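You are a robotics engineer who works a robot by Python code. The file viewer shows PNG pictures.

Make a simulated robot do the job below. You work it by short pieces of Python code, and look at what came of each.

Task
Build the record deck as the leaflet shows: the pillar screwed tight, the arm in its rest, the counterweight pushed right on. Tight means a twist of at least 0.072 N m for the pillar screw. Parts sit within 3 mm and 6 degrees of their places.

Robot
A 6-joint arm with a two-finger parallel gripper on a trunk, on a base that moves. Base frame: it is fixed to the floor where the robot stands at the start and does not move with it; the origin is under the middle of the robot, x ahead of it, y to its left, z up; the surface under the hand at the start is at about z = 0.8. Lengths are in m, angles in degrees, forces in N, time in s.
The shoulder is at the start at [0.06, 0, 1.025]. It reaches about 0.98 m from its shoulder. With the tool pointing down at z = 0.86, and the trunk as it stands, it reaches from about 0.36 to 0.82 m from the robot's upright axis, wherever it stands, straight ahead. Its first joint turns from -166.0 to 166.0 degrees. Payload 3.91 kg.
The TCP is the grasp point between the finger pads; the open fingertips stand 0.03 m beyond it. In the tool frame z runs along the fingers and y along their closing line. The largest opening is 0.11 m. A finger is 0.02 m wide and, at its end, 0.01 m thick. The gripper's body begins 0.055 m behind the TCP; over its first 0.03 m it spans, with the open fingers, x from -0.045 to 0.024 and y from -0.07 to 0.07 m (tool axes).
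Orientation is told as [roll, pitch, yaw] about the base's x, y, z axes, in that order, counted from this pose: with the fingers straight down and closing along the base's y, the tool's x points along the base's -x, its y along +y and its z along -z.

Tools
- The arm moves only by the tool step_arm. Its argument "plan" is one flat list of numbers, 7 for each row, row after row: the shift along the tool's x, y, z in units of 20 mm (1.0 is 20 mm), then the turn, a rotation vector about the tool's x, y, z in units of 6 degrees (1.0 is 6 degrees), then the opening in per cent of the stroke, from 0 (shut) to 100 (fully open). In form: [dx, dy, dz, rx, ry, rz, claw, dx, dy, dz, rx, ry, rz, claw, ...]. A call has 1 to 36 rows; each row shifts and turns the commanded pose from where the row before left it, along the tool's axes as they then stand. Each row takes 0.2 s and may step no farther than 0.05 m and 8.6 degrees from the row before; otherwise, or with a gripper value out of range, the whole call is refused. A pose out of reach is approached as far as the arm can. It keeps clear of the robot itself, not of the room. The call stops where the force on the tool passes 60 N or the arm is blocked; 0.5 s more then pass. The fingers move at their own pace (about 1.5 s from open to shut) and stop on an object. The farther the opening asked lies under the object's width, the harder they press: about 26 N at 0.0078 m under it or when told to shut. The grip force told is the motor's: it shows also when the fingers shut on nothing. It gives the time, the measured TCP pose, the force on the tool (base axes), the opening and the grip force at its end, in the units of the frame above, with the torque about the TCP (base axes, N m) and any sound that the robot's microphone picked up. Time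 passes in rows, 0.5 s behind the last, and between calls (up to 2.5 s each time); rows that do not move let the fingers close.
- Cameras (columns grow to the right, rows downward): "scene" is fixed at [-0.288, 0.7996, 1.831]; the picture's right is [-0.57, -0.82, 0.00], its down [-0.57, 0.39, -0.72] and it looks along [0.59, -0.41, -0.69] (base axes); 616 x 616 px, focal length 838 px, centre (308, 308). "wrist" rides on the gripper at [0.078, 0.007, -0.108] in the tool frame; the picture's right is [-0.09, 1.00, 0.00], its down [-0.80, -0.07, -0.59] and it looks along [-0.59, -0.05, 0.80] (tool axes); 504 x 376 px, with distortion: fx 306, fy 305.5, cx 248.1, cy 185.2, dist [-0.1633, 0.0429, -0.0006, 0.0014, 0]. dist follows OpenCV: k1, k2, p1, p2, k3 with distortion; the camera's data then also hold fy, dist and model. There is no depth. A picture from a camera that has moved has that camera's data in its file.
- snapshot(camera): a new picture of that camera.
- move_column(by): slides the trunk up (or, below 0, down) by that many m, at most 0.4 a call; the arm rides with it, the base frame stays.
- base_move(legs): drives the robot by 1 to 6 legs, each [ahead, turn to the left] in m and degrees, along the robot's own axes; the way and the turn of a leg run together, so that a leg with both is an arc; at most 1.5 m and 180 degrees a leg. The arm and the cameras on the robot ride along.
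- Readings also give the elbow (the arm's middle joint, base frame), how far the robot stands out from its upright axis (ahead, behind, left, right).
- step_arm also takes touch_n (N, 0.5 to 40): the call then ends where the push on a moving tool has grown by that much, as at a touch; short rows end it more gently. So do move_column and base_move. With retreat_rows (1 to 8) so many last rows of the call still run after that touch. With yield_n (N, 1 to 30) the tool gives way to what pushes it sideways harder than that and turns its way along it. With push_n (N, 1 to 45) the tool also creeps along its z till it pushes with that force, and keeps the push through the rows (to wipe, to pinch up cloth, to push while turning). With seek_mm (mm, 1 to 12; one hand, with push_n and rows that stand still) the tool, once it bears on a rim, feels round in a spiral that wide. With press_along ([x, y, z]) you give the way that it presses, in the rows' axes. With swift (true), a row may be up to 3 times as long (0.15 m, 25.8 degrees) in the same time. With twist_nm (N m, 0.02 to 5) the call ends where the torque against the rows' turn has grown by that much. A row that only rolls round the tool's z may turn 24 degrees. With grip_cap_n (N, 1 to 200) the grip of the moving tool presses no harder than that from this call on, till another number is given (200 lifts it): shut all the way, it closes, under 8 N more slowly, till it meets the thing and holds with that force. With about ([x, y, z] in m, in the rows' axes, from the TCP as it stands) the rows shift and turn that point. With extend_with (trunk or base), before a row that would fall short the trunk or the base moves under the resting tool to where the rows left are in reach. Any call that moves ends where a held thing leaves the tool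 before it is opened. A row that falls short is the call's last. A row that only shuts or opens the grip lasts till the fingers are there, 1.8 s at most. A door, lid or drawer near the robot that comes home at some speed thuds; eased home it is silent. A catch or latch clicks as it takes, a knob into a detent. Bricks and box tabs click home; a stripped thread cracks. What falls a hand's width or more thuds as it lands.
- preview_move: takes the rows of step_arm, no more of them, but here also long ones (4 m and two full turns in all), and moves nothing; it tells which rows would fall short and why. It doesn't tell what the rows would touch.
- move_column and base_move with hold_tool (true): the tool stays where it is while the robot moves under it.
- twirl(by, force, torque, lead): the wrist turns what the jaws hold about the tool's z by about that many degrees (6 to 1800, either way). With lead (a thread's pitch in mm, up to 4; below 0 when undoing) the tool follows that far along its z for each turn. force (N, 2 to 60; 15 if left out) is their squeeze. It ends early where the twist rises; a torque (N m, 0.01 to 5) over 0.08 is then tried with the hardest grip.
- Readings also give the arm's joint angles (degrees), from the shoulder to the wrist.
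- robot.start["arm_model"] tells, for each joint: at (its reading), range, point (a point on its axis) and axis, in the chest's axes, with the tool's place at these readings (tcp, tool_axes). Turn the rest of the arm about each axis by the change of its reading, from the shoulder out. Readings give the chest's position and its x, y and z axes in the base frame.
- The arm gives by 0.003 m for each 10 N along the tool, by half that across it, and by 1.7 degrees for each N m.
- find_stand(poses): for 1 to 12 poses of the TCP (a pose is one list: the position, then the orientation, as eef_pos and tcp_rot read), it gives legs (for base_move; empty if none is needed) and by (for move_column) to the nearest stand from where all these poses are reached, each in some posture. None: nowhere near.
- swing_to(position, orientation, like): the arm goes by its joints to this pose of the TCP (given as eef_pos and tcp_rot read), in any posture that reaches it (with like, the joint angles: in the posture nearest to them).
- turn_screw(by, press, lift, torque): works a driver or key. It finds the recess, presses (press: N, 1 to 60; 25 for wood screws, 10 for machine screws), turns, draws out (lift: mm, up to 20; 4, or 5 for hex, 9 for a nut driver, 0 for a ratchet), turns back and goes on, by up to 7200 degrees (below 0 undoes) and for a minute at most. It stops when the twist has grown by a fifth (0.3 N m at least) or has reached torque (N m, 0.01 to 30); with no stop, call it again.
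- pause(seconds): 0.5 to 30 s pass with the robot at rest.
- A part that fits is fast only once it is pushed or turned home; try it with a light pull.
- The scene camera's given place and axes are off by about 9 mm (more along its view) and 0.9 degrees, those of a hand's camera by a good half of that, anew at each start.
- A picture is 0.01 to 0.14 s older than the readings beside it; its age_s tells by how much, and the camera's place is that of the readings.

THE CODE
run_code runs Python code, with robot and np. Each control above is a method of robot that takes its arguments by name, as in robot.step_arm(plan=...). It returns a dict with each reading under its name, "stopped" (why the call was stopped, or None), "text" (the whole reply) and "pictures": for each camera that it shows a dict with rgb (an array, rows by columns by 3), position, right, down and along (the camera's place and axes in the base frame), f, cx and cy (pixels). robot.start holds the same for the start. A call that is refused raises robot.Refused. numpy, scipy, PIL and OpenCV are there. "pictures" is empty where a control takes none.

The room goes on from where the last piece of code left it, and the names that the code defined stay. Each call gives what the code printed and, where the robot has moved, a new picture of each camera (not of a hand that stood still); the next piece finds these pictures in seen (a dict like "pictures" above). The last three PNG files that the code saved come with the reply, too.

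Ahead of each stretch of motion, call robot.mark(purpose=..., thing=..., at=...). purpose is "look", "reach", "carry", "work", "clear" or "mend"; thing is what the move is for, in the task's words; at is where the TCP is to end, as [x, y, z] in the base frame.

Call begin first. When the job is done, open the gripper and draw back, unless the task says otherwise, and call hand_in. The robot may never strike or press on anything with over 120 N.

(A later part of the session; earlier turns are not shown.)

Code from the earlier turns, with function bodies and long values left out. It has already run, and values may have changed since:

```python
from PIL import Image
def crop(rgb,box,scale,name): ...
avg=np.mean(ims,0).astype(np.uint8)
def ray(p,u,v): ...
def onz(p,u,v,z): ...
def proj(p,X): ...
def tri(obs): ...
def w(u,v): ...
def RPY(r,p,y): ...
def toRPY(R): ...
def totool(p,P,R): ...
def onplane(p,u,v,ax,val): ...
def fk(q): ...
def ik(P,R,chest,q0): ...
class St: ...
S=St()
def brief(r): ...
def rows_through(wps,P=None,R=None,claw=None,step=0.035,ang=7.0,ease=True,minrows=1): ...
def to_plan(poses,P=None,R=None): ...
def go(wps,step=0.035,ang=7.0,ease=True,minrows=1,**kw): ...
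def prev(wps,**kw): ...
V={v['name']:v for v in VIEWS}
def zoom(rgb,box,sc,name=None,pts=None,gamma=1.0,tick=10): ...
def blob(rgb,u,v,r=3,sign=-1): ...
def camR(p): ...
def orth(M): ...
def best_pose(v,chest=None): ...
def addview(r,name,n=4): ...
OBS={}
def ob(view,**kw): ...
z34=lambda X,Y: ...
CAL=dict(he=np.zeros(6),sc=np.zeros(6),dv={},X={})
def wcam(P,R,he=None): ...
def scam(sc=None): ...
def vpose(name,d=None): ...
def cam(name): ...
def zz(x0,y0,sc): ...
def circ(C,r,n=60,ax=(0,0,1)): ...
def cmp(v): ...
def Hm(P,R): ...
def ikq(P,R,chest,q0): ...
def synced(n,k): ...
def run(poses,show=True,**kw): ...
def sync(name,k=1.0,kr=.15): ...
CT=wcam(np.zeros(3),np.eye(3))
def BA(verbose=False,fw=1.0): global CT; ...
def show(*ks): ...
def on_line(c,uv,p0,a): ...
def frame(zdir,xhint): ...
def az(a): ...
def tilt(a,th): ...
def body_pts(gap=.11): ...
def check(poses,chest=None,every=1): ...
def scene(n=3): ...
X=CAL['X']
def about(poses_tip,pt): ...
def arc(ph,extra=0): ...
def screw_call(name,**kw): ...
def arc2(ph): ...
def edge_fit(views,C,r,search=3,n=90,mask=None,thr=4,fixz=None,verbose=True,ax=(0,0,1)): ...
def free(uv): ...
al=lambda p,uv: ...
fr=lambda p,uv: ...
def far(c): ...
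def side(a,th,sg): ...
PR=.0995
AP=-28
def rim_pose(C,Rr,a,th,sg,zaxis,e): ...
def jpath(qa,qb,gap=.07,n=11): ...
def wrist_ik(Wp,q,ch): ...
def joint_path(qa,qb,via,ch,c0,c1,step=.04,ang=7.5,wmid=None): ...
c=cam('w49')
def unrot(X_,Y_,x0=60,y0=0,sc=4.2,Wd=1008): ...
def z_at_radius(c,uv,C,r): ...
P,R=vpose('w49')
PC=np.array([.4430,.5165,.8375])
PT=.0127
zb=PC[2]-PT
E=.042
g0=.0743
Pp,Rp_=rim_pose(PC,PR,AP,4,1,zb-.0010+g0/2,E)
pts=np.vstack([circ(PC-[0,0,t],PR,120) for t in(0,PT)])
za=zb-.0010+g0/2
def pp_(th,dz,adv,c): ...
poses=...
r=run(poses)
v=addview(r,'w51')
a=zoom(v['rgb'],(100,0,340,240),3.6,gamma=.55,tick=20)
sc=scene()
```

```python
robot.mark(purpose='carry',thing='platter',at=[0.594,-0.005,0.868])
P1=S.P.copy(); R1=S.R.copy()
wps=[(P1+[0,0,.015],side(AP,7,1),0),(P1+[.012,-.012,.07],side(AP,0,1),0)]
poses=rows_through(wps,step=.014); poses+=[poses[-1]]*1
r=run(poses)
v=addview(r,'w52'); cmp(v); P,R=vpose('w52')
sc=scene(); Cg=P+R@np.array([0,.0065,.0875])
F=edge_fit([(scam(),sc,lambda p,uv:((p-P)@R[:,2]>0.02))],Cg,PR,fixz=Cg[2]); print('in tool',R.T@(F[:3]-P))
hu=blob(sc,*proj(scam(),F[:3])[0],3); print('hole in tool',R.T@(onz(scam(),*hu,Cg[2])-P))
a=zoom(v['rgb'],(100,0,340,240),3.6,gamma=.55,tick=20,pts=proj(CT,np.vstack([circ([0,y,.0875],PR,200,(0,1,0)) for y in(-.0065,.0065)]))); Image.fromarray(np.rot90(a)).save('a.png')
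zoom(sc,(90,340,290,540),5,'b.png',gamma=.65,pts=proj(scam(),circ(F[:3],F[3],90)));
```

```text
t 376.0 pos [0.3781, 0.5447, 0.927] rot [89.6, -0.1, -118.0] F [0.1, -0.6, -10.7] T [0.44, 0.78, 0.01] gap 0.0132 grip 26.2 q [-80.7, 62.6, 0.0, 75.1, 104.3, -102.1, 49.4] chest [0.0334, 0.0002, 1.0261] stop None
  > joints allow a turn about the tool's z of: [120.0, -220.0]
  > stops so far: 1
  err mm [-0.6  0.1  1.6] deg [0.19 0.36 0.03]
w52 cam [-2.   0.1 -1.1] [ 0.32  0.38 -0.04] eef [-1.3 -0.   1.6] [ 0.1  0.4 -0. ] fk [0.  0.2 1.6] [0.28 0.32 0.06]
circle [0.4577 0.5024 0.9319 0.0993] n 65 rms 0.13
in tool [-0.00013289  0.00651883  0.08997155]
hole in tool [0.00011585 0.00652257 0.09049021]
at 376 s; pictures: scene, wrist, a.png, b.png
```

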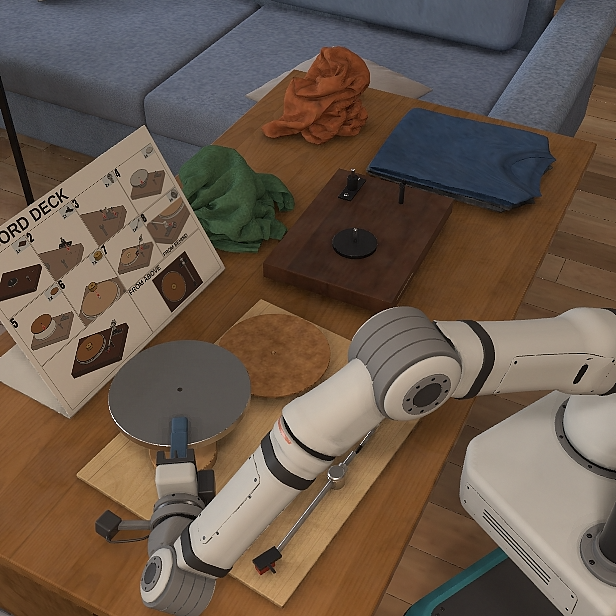

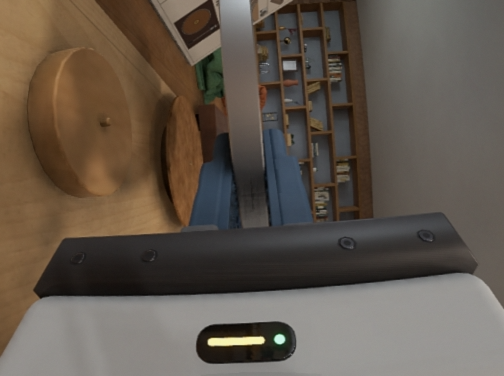

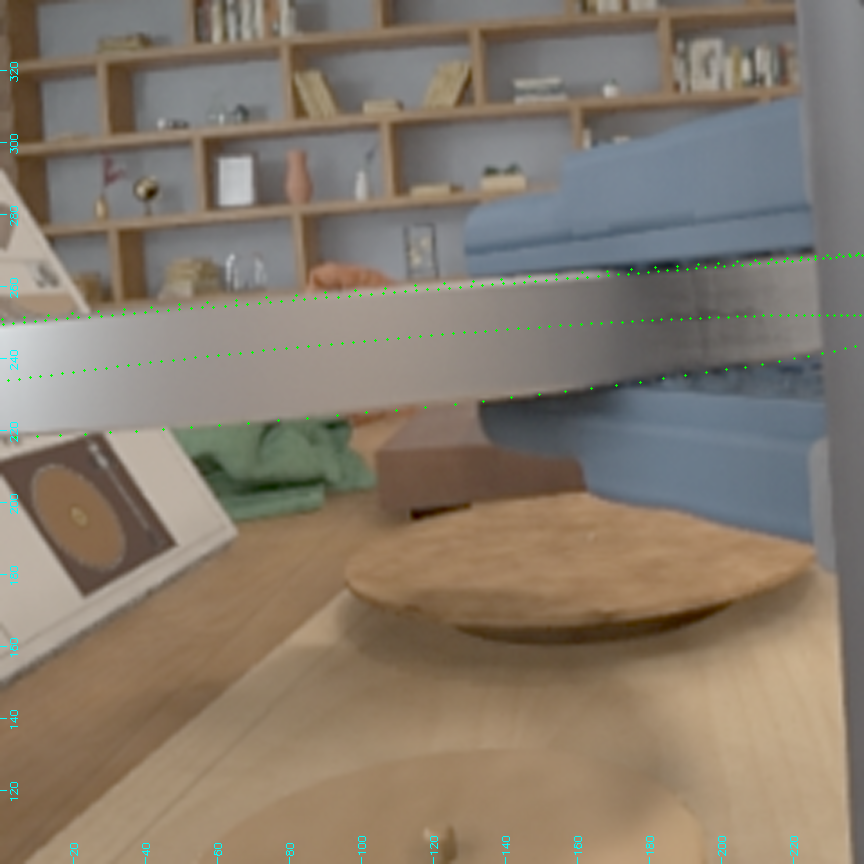

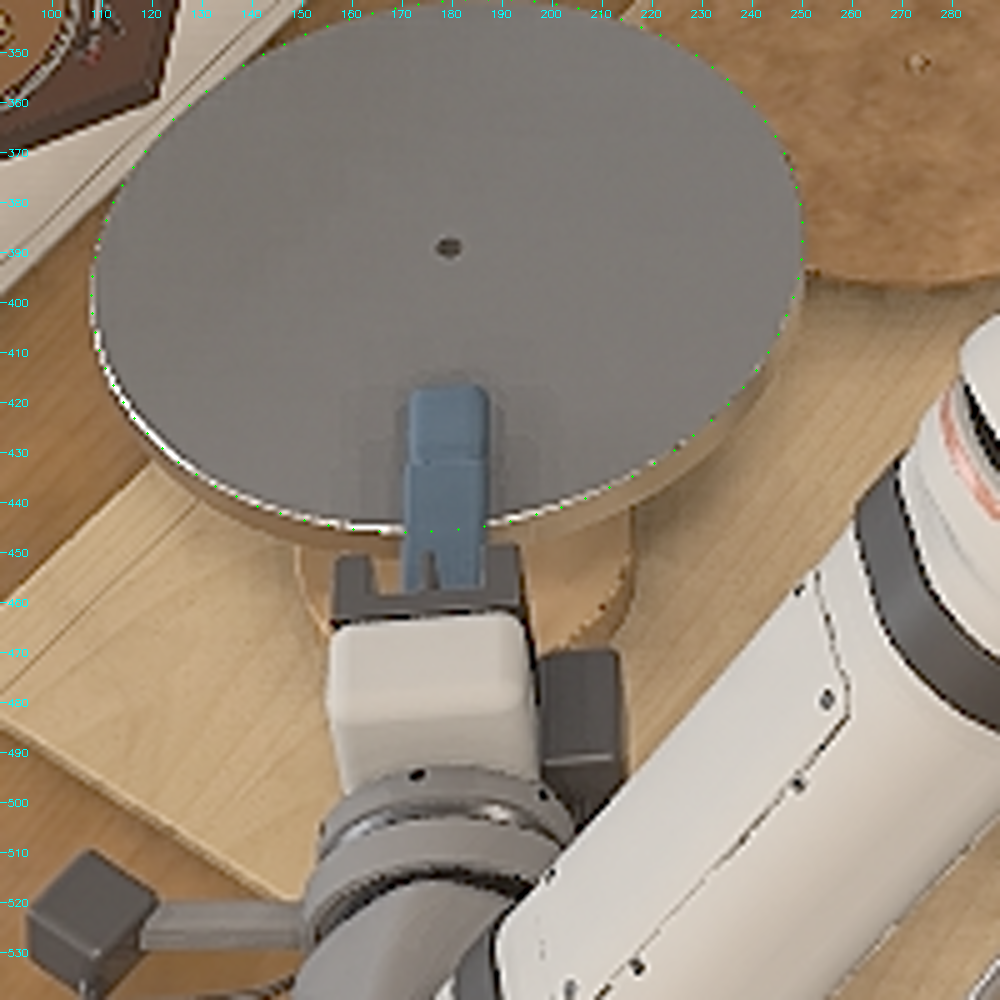

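```python
tiles=[]
for n in('w36','w37','w42','w43','w44','w45','start','base'):
    u,v_=proj(cam(n),X['sp'])[0]; x0,y0=int(u)-14,int(v_)-14
    if 0<=x0<476 and y0>=0:
        tiles.append(zoom(V[n]['rgb'],(x0,y0,x0+28,y0+28),11,pts=[[u,v_]],gamma=.6,tick=5)); print(n,x0,y0,round(u,1),round(v_,1))
while len(tiles)%4: tiles.append(tiles[0]*0)
Image.fromarray(np.vstack([np.hstack(tiles[i:i+4]) for i in range(0,len(tiles),4)])).save('a.png')
SUB=edge_fit([(cam(n),V[n]['rgb'],lambda p,uv,c=cam(n):((p-X['sub'])[:,:2]@(X['sub']-c['position'])[:2]>0.01)&((uv[:,1]<120)|(uv[:,0]<160)|(uv[:,0]>340))) for n in('w36','w37','w42','w43','w44','w45','w6','w24','w27')]+[(scam(),avg,lambda p,uv:(p-X['sub'])[:,:2]@np.array([.78,-.62])>0)],X['sub'],.042)
```

```text
w36 96 123 110.4 137.1
w37 71 74 85.2 88.9
w42 40 117 54.8 131.5
w43 11 47 25.3 61.2
w44 461 47 475.3 61.4
w45 470 3 485.0 18.0
start 285 192 299.1 206.4
base 285 176 299.3 190.4
circle [0.5838 0.1063 0.9385 0.0377] n 83 rms 0.26
at 376 s; pictures: a.png
```

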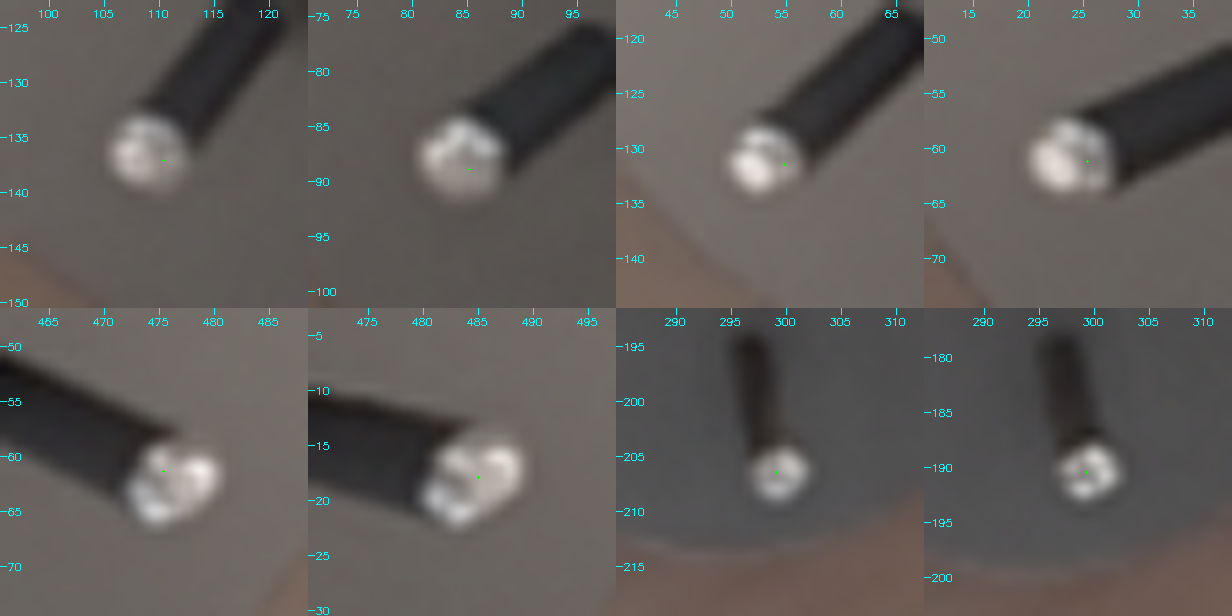

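```python
ob('w36',sp=(109.0,136.9),ptop=zz(180,20,8)(834,533)); ob('w37',sp=(84.4,88.1),ptop=zz(180,20,8)(800,620))
ob('w42',sp=(53.0,131.0),ptop=zz(180,20,8)(269,452)); ob('w43',sp=(23.8,60.8)); ob('w44',sp=(476.2,62.5),ptop=zz(180,20,8)(820,577)); ob('w45',sp=(484.5,18.0))
ob('scene',ptop=(352.4,168.7))
del OBS[('scene','sub')]
import time; t0=time.time(); BA(); print(time.time()-t0); X=CAL['X']; show('sp','sub','ptop','H0','plt','rb','plat','mat','puck','cw','hub','stub')
```

```text
cost 60.7 n 225 he [ 2.6 -2.4 -7.7] [-0.34  0.1   0.16] sd [0.3 0.2 0.5] [0.05 0.07 0.05] sc [ -8.8 -14.4 -10.2] [-0.29 -0.7   1.05] fg [0.0096 0.001  0.0302]
{'fing': 0.57, 'base': {'pl3': array([-0. , -1.5])}}
8.558506965637207
sp [0.6712 0.04   0.8811]
sub [0.672  0.0404 0.8456]
ptop [ 0.8186 -0.0609  0.8925]
H0 [ 0.8187 -0.0613  0.8443]
plt [0.5067 0.0812 0.8453]
rb [ 0.7275 -0.1154  0.8429]
plat [0.4424 0.5171 0.84  ]
mat [0.5303 0.3059 0.8313]
puck [0.3138 0.4542 0.8248]
cw [0.4181 0.1888 0.8242]
hub [0.2778 0.3577 0.8334]
stub [0.2965 0.3118 0.826 ]
at 376 s; pictures: none, as the robot has not moved
```

```python
SP=X['sp'].copy(); cT=np.array([0,0,.089])
sync('w52',1.0,.5)
c0=S.P+S.R@cT
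ctr_w=[([.53,.42,.93],side(-19,0,1),0),([.60,.32,.93],side(-6,0,1),0),([.655,.19,.93],side(11,0,1),0),([.671,.075,.927],side(27,0,1),0),([SP[0],SP[1],.918],side(31,0,1),0),([SP[0],SP[1],.901],side(31,0,1),0)]
def smooth(poses,P0,R0_,k=1):
    for _ in range(k):
        Ps=[P0]+[p for p,_,_ in poses]; Rs_=[R0_]+[R for _,R,_ in poses]
        poses=[((Ps[i-1]+2*Ps[i]+Ps[i+1])/4,orth(Rs_[i-1]+2*Rs_[i]+Rs_[i+1]),poses[i-1][2]) for i in range(1,len(Ps)-1)]+[poses[-1]]
    return poses
pc=smooth(rows_through(ctr_w,P=c0,step=.024,ang=3.5),c0,S.R.copy())
poses=about(pc,cT); print(len(poses)); check(poses,every=3)
pv=robot.preview_move(plan=to_plan(poses))['text']; print(pv)
if 'every row is in reach' in pv:
    r=run(poses); v=addview(r,'w53'); cmp(v); P,R=vpose('w53')
    sc=scene(); Cg=P+R@np.array([0,.0065,.089])
    F=edge_fit([(scam(),sc,lambda p,uv:((p-P)@R[:,2]>0.03))],Cg,PR,fixz=Cg[2]); print('in tool',R.T@(F[:3]-P))
    hu=blob(sc,*proj(scam(),F[:3])[0],2); print('hole',onz(scam(),*hu,Cg[2]))
    pts=np.vstack([circ([SP[0],SP[1],z_],.0035,16) for z_ in(.881,.87,.86,.851)]+[circ([SP[0],SP[1],.851],.042,60)])
    a=zoom(v['rgb'],(130,20,290,200),5.5,gamma=.55,tick=20,pts=proj(cam('w53'),pts)); Image.fromarray(np.rot90(a)).save('a.png')
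    zoom(sc,(280,150,460,300),6,'b.png',gamma=.65,pts=proj(scam(),np.vstack([circ(F[:3],F[3],90),[SP[0],SP[1],Cg[2]]])));
```

```text
24
0 [0.387 0.532 0.927] [ -79.9   61.    79.2  103.1 -100.5   51.4] 0.0 low [0.318 0.517 0.874]
3 [0.429 0.473 0.929] [-75.3  54.2  95.4  95.7 -93.2  59.8] 0.0 low [0.361 0.451 0.876]
6 [0.468 0.407 0.93 ] [-68.9  48.5 110.7  83.8 -87.7  69.4] 0.0 low [0.404 0.377 0.877]
9 [0.506 0.337 0.93 ] [-59.9  44.5 124.1  67.2 -85.5  79.5] 0.0 low [0.446 0.299 0.877]
12 [0.535 0.26  0.93 ] [-47.   42.  135.8  45.5 -88.4  88.4] 0.0 low [0.482 0.214 0.877]
15 [0.563 0.181 0.93 ] [-28.4  41.3 142.6  18.3 -93.7  91.2] 0.0 low [0.517 0.127 0.877]
18 [0.58  0.098 0.928] [ -5.5  41.6 144.1 -14.2 -95.5  88.6] 0.0 low [0.543 0.037 0.875]
21 [0.593 0.016 0.921] [ 14.5  43.2 138.2 -43.3 -91.   89.1] 0.0 low [ 0.566 -0.05   0.868]
23 [ 0.595 -0.006  0.901] [ 18.9  46.9 134.8 -49.9 -91.1  88.7] 0.0 low [ 0.571 -0.073  0.848]
every row is in reach
t 381.3 pos [0.5961, -0.0055, 0.9027] rot [89.6, -0.5, -59.3] F [0.0, -0.2, -11.0] T [-0.49, 0.8, 0.02] gap 0.0132 grip 26.5 q [18.9, 46.3, 0.0, 134.9, -49.5, -90.4, 88.5] chest [0.0335, -0.0003, 1.0261] stop None
  > joints allow a turn about the tool's z of: [80.0, -260.0]
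  > stops so far: 1
  err mm [ 1.4 -0.8  2. ] deg [-0.66  0.05 -0.35]
w53 cam [-0.8 -1.4  1. ] [-0.65  0.06 -0.33] eef [1.2 0.4 1.7] [-0.63  0.09 -0.3 ] fk [ 1.7 -2.   2.3] [-0.69  0.02 -0.4 ]
circle [0.6703 0.0393 0.9086 0.1008] n 63 rms 0.15
in tool [0.00160827 0.00650694 0.08775013]
hole [0.67172093 0.03952151 0.90858283]
at 381 s; pictures: scene, wrist, a.png, b.png
```

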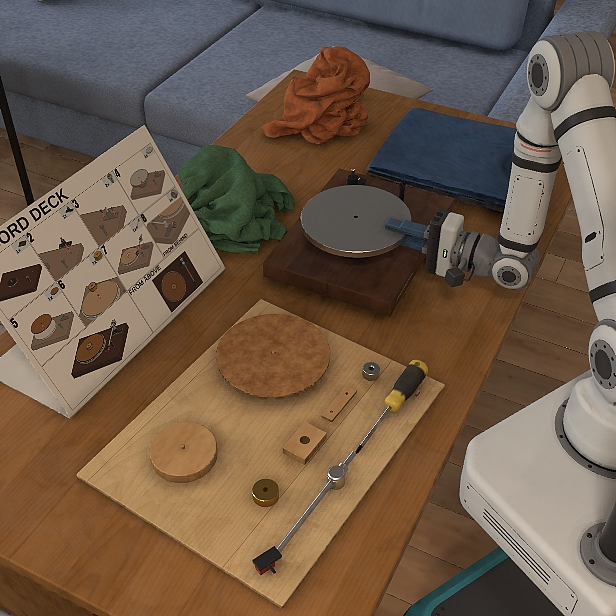

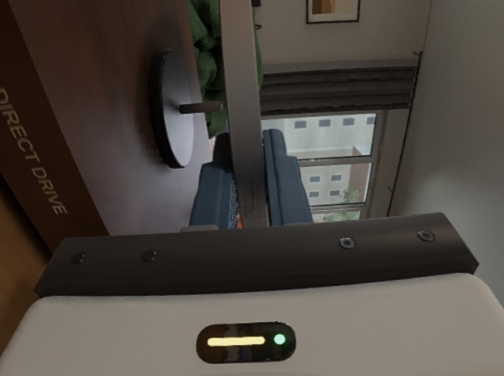

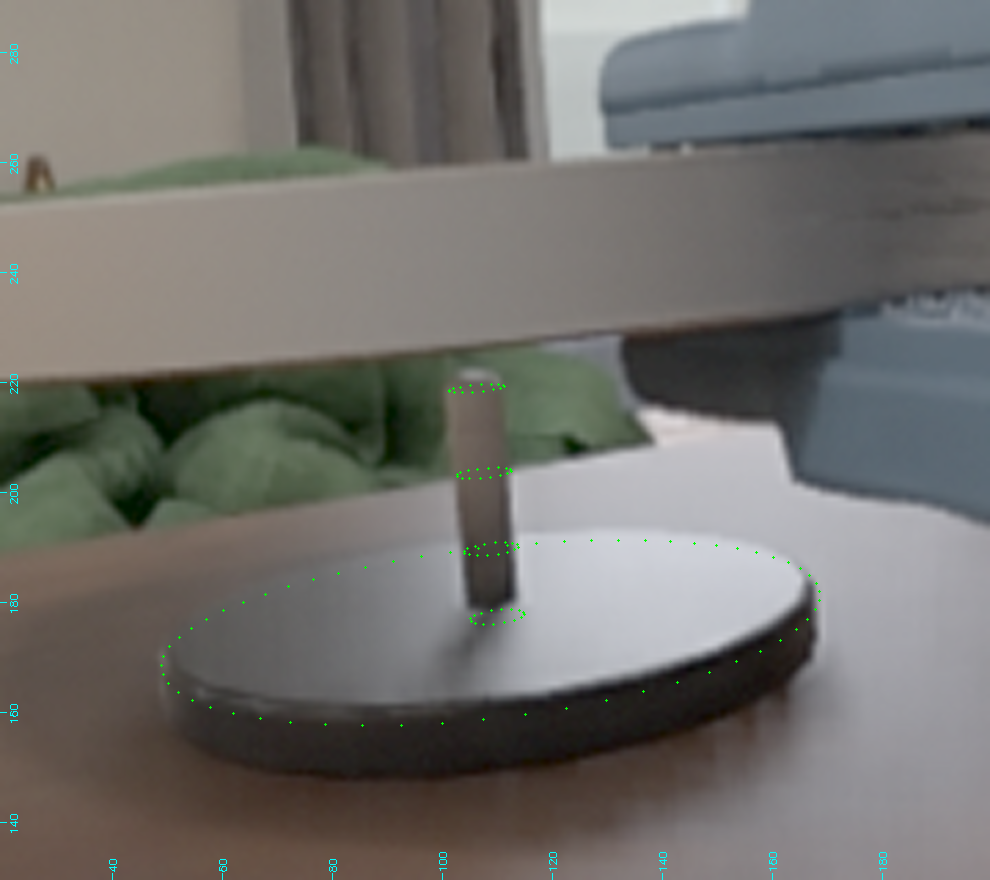

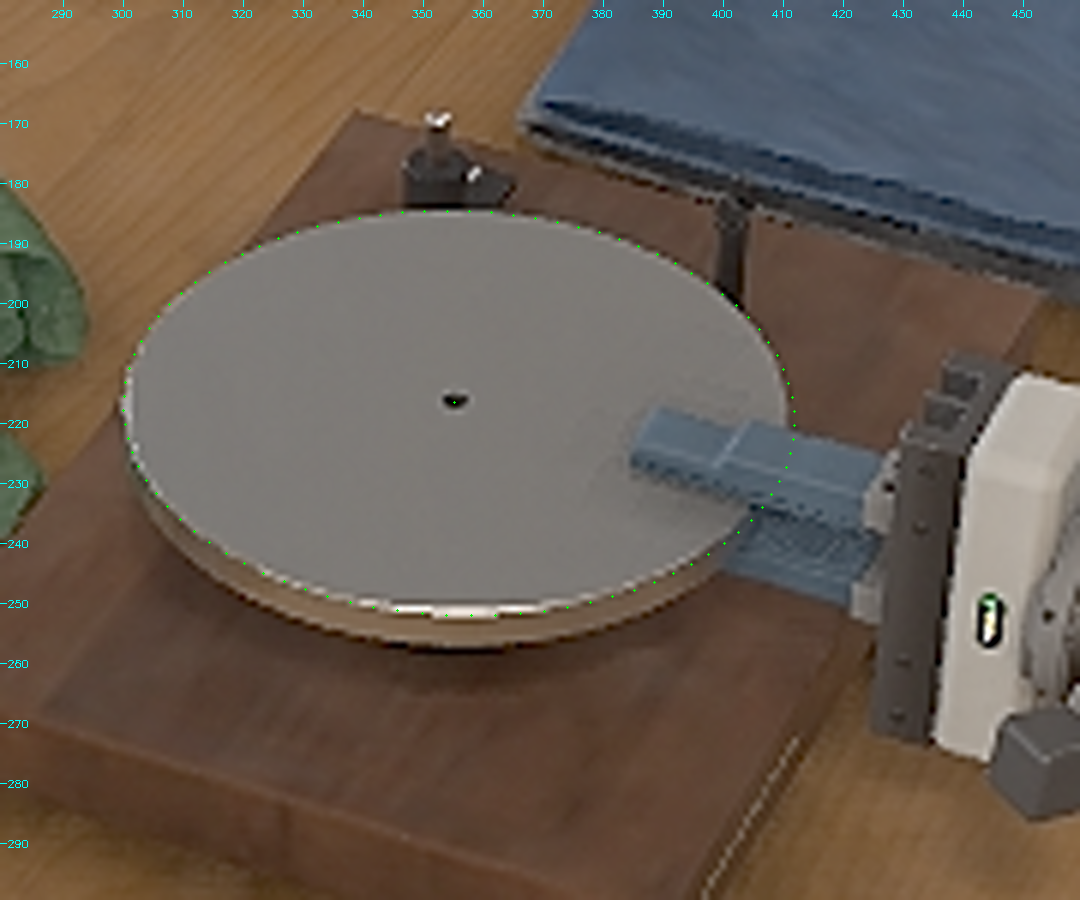

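```python
pts=proj(CT,np.vstack([circ([0,y,.089],PR,300,(0,1,0)) for y in(-.0065,.0065)]))
a=zoom(V['w52']['rgb'],(210,0,280,230),5,gamma=.55,tick=20,pts=pts); b=zoom(V['w53']['rgb'],(210,0,280,230),5,gamma=.5,tick=20,pts=pts)
Image.fromarray(np.vstack([np.rot90(a),np.rot90(b)])).save('a.png')
for n in('w51','w52','w53'):
    g=V[n]['rgb'].astype(float)
    for row in(10,60,110):
        gr=np.linalg.norm(np.diff(g[row-1:row+2].mean(0),axis=0),axis=1); print(n,row,[(i+.5,int(gr[i])) for i in range(214,268) if gr[i]>9 and gr[i]>=gr[i-1] and gr[i]>=gr[i+1]])
```

```text
w51 10 [(218.5, 59), (249.5, 67), (253.5, 63), (257.5, 14), (259.5, 17)]
w51 60 [(221.5, 82), (254.5, 26)]
w51 110 [(225.5, 47), (227.5, 40), (258.5, 39), (262.5, 17), (267.5, 10)]
w52 10 [(214.5, 82), (219.5, 65), (249.5, 86), (257.5, 36), (259.5, 37), (261.5, 19), (263.5, 20), (267.5, 33)]
w52 60 [(221.5, 37), (257.5, 26), (265.5, 30)]
w52 110 [(214.5, 22), (223.5, 10), (227.5, 24), (257.5, 14), (259.5, 41)]
w53 10 [(219.5, 63), (249.5, 12), (251.5, 56), (254.5, 17)]
w53 60 [(214.5, 28), (223.5, 53), (253.5, 11), (255.5, 44), (261.5, 26)]
w53 110 [(219.5, 17), (221.5, 13), (225.5, 13), (227.5, 59), (259.5, 30)]
at 381 s; pictures: a.png
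```

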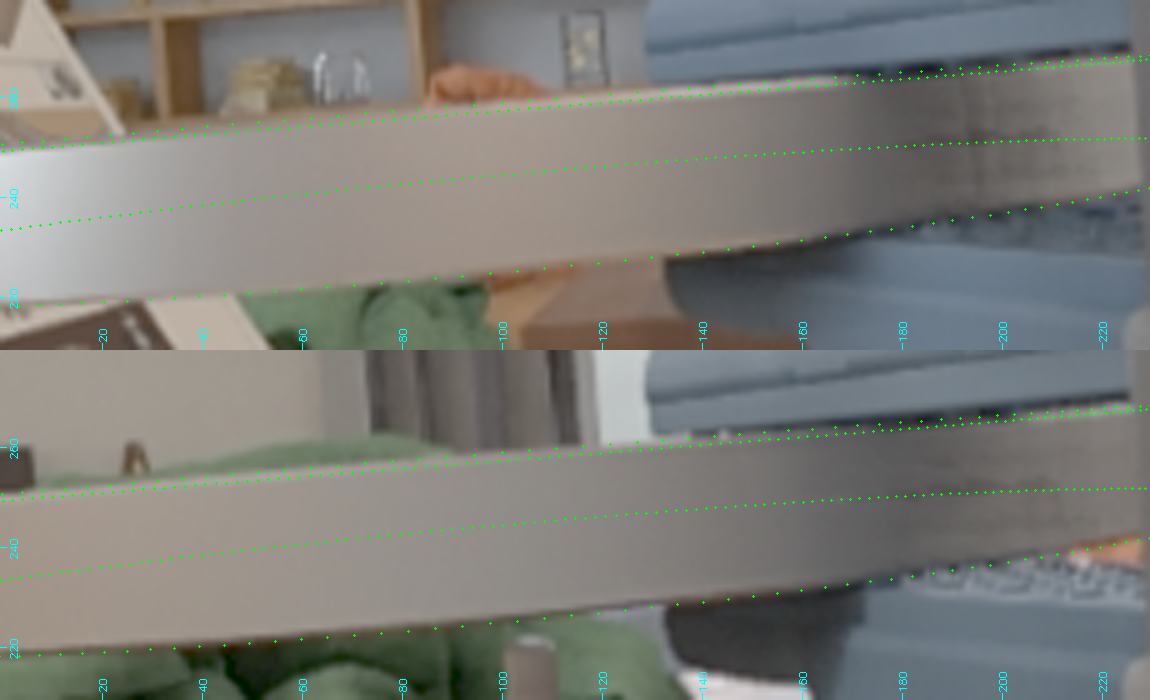

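```python
cT=np.array([.0005,0,.089])
sync('w53',1.0,.9)
c0=S.P+S.R@cT; print(c0)
Rl=side(31,0,1)
pc=rows_through([([SP[0],SP[1],.893],Rl,0),([SP[0],SP[1],.8645],Rl,0)],P=c0,step=.003)
r=run(about(pc,cT),touch_n=4)
v=addview(r,'w54'); cmp(v); P,R=vpose('w54'); print('centre',P+R@cT)
a=zoom(v['rgb'],(130,20,290,230),5,gamma=.55,tick=20); Image.fromarray(np.rot90(a)).save('a.png')
sc=scene(); zoom(sc,(280,160,460,310),6,'b.png',gamma=.65);
```

```text
[0.67189456 0.03895323 0.90213822]
t 383.4 pos [0.5945, -0.0065, 0.8859] rot [90.8, 0.2, -58.6] F [-2.2, -0.6, -8.5] T [-0.41, 0.66, 0.02] gap 0.0132 grip 26.3 q [19.1, 49.9, 0.0, 133.4, -50.6, -92.8, 87.7] chest [0.0336, -0.0004, 1.026] stop stopped in row 8: the force on the tool changed by as much as was asked; the commanded pose now lies on the row's line, as far along as the tool got
  > joints allow a turn about the tool's z of: [80.0, -260.0]
  > stops so far: 1
  > stopped in row 8: the force on the tool changed by as much as was asked; the commanded pose now lies on the row's line, as far along as the tool got
  err mm [ 0.1 -0.5 21.4] deg [ 0.58 -0.53  0.41]
w54 cam [-1.8 -1.  -1.9] [ 0.63 -0.31  0.51] eef [-0.7 -0.2 -0. ] [ 0.59 -0.58  0.4 ] fk [ 0.9 -0.7  0. ] [ 0.58 -0.48  0.42]
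centre [0.67032311 0.03989491 0.8863883 ]
at 383 s; pictures: scene, wrist, a.png, b.png
```

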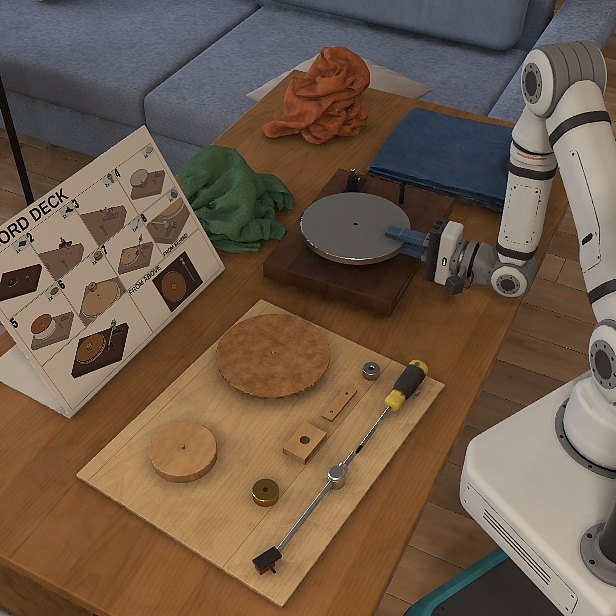

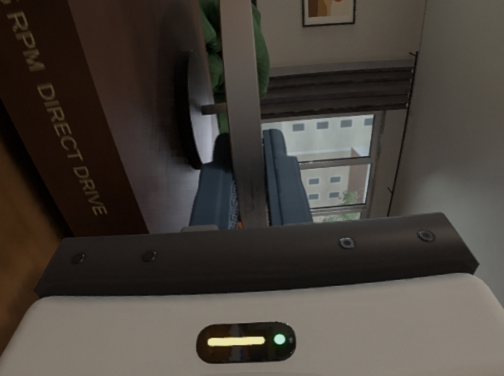

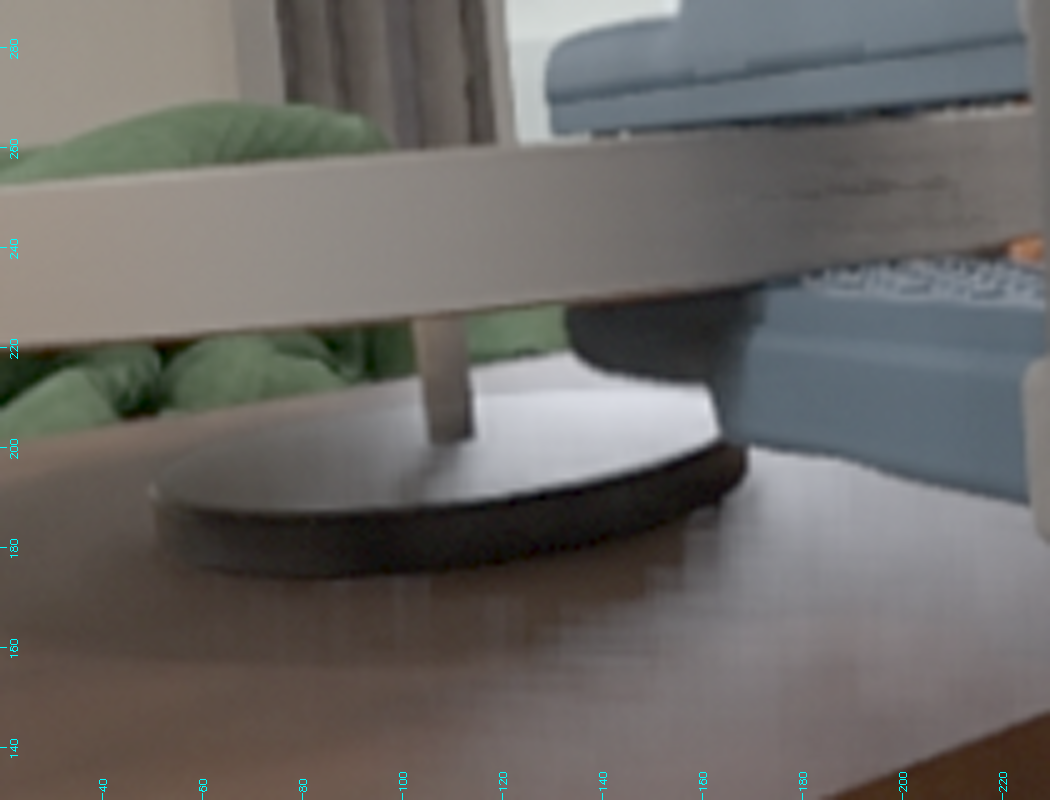

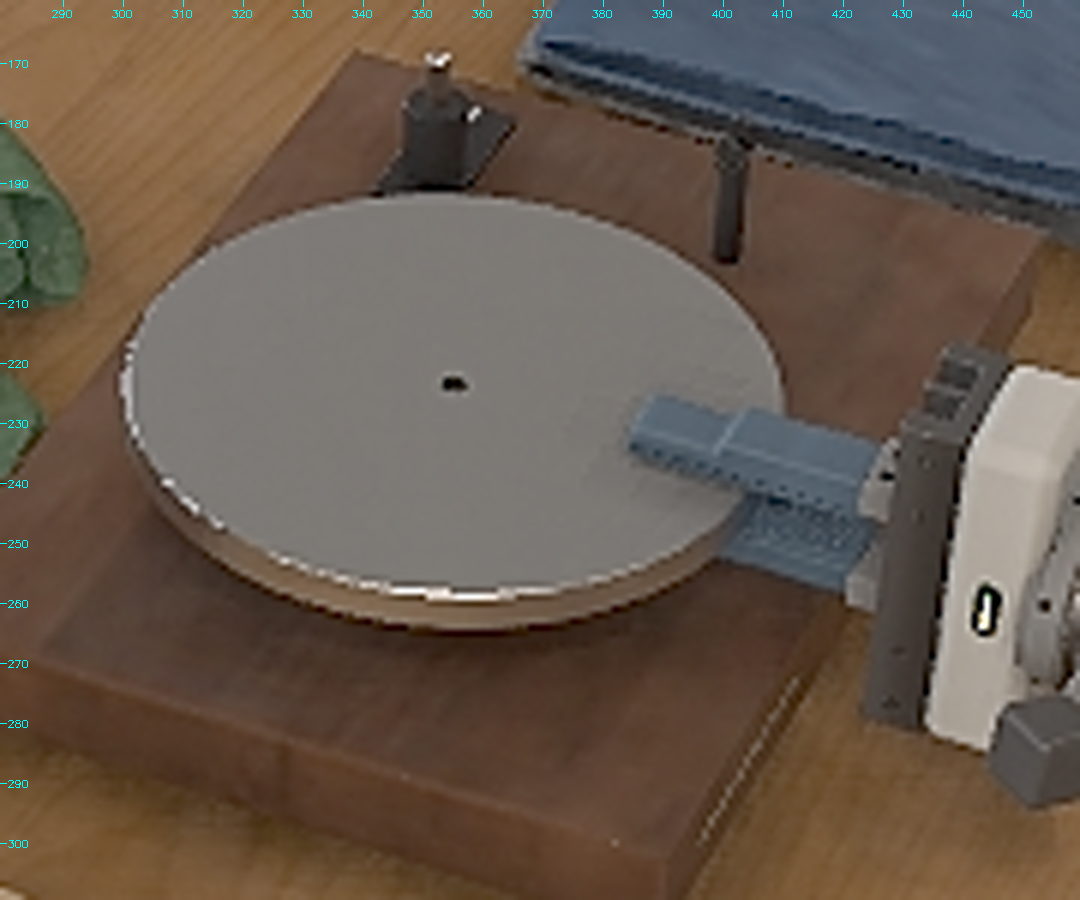

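```python
sync('w54',1.0,.55)
c0=S.P+S.R@cT; cc=P+R@cT+np.array([-.0005,-.0001,0])
pc=rows_through([([cc[0],cc[1],c0[2]-.001],Rl,0),([cc[0],cc[1],.8645],Rl,0)],P=c0,step=.003)
r=run(about(pc,cT),touch_n=8)
v=addview(r,'w55'); cmp(v); P,R=vpose('w55'); print('centre',P+R@cT)
a=zoom(v['rgb'],(130,20,290,230),5,gamma=.55,tick=20); Image.fromarray(np.rot90(a)).save('a.png')
sc=scene(); zoom(sc,(280,160,460,310),6,'b.png',gamma=.65);
```

```text
t 386.1 pos [0.5956, -0.0056, 0.8658] rot [89.8, 0.2, -59.0] F [-0.3, 0.5, -3.4] T [-0.54, 0.78, -0.01] gap 0.0132 grip 25.6 q [18.9, 52.6, 0.0, 132.5, -50.0, -93.1, 86.2] chest [0.0333, -0.0003, 1.0261] stop stopped in row 9: the force on the tool changed by as much as was asked; the commanded pose now lies on the row's line, as far along as the tool got
  > joints allow a turn about the tool's z of: [80.0, -250.0]
  > stops so far: 1
  > stopped in row 9: the force on the tool changed by as much as was asked; the commanded pose now lies on the row's line, as far along as the tool got
  err mm [1.9 0.3 1.8] deg [0.03 0.24 0.  ]
w55 cam [ 0.2  0.3 -0.5] [ 0.04  0.27 -0.06] eef [ 1.8  0.9 -0.5] [0.07 0.27 0.  ] fk [ 2.  -0.2  0.5] [0.  0.2 0. ]
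centre [0.67116424 0.04007997 0.86578051]
at 386 s; pictures: scene, wrist, a.png, b.png
```

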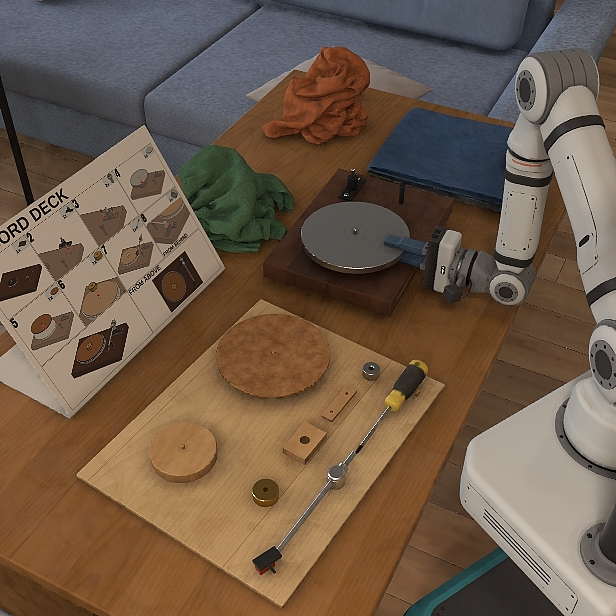

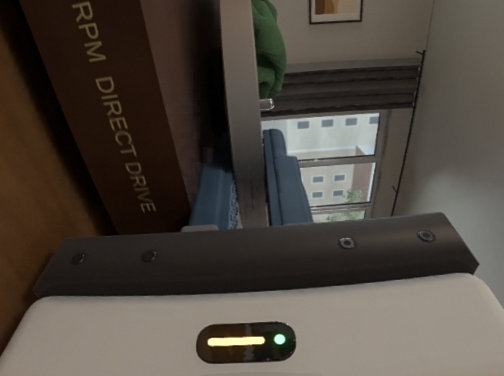

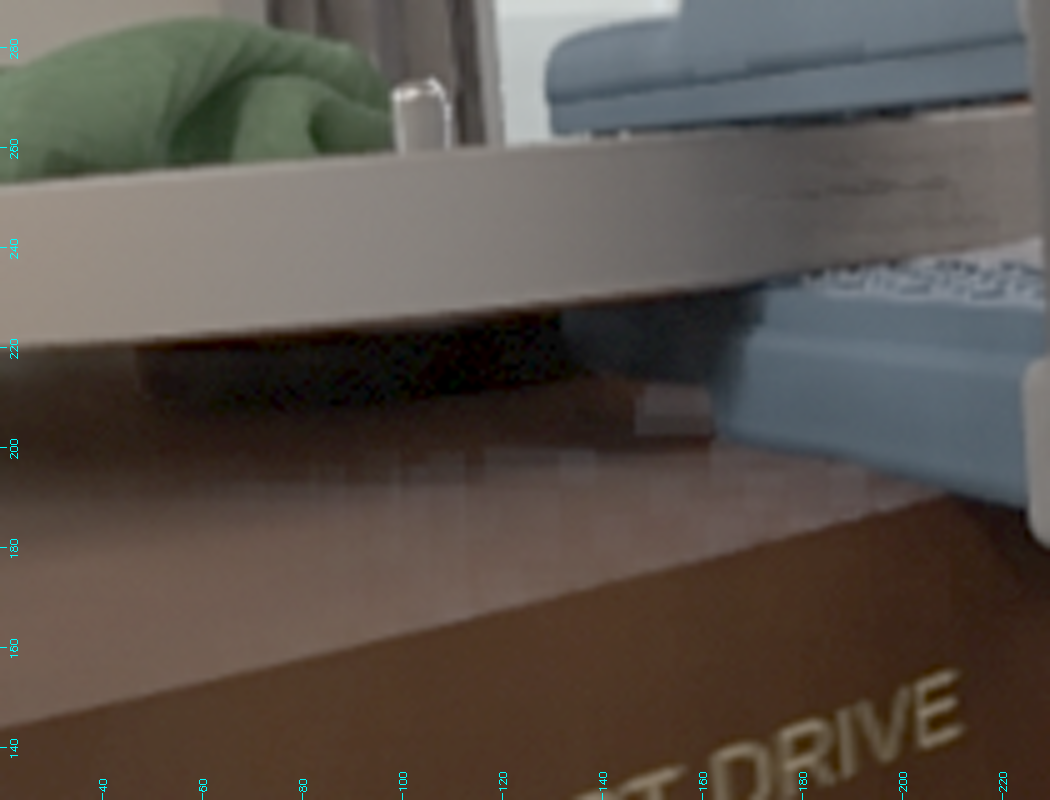

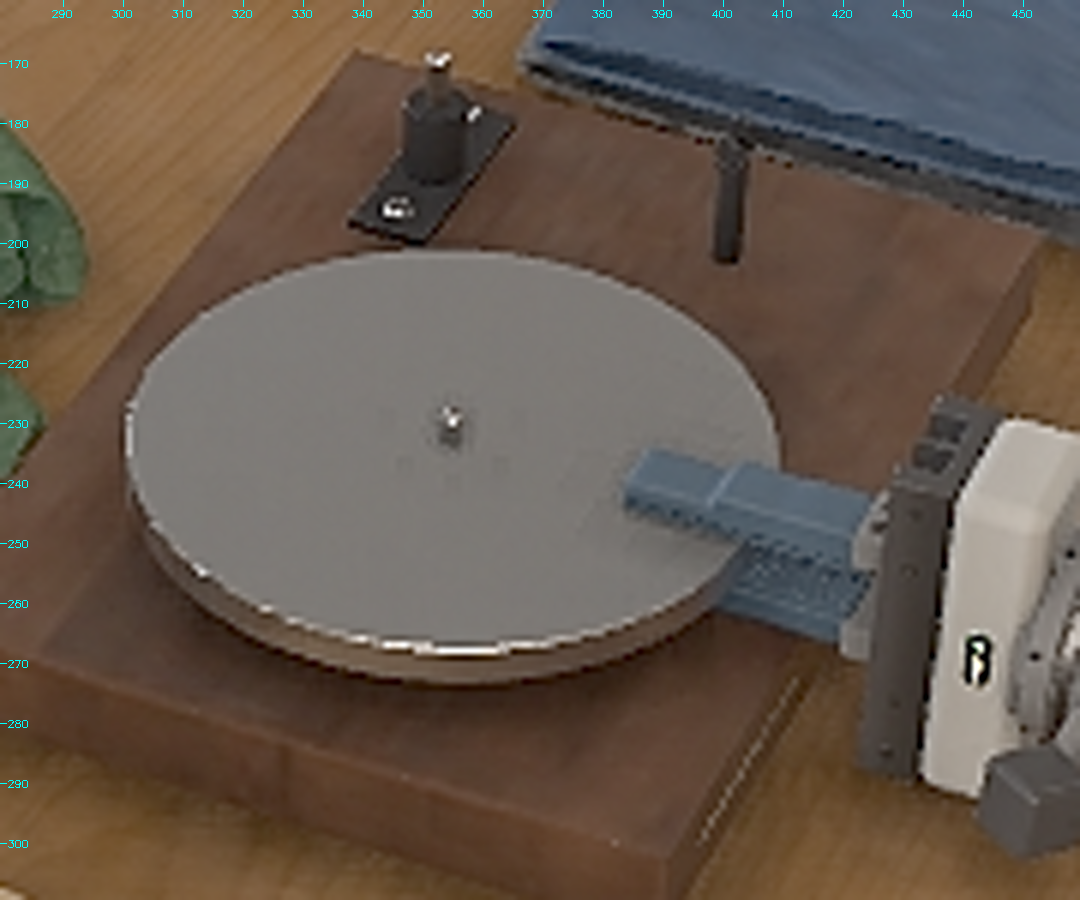

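```python
robot.mark(purpose='clear',thing='platter',at=[0.545,-0.036,0.868])
sync('w55',.6,.2)
P0=S.P.copy(); P0[2]=0.8658; b=-az(31)
S.P[2]=min(S.P[2],0.8650)
poses=[(P0+[0,0,.002],Rl,0),(P0+[0,0,.004],Rl,15.5),(P0+[0,0,.0055],Rl,20),(P0+[0,0,.0055],Rl,20)]
for d,dz in[(.003,.0055),(.009,.0055),(.016,.0055),(.023,.0055),(.029,.0055),(.034,.0055),(.036,.004),(.0375,.002),(.039,.001),(.041,.001),(.046,.001),(.054,.001),(.06,.003)]:
    poses.append((P0+d*b+[0,0,dz],Rl,20))
r=run(poses)
v=addview(r,'w56'); cmp(v); P,R=vpose('w56')
pts=np.vstack([circ([SP[0],SP[1],z_],PR,200) for z_ in(.8527,.8657)])
a=zoom(v['rgb'],(130,0,290,230),4.8,gamma=.55,tick=20,pts=proj(cam('w56'),pts)); Image.fromarray(np.rot90(a)).save('a.png')
sc=scene(); zoom(sc,(280,160,460,310),6,'b.png',gamma=.65,pts=proj(scam(),pts[200::3]));
```

```text
t 390.6 pos [0.5434, -0.0366, 0.8689] rot [89.8, 0.2, -59.0] F [0.3, -0.1, 0.0] T [0.02, -0.04, -0.01] gap 0.0217 grip 0.2 q [27.1, 52.4, 0.0, 138.0, -58.6, -95.3, 81.3] chest [0.0332, -0.0003, 1.0261] stop None
  > joints allow a turn about the tool's z of: [90.0, -250.0]
  > stops so far: 1
  err mm [1.  1.  0.2] deg [0.07 0.24 0.05]
w56 cam [ 0.7  1.2 -1.2] [0.02 0.26 0.09] eef [0.2 0.6 0.1] [0.07 0.27 0.  ] fk [1.8 1.4 0.3] [0.06 0.21 0.1 ]
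at 391 s; pictures: scene, wrist, a.png, b.png
```

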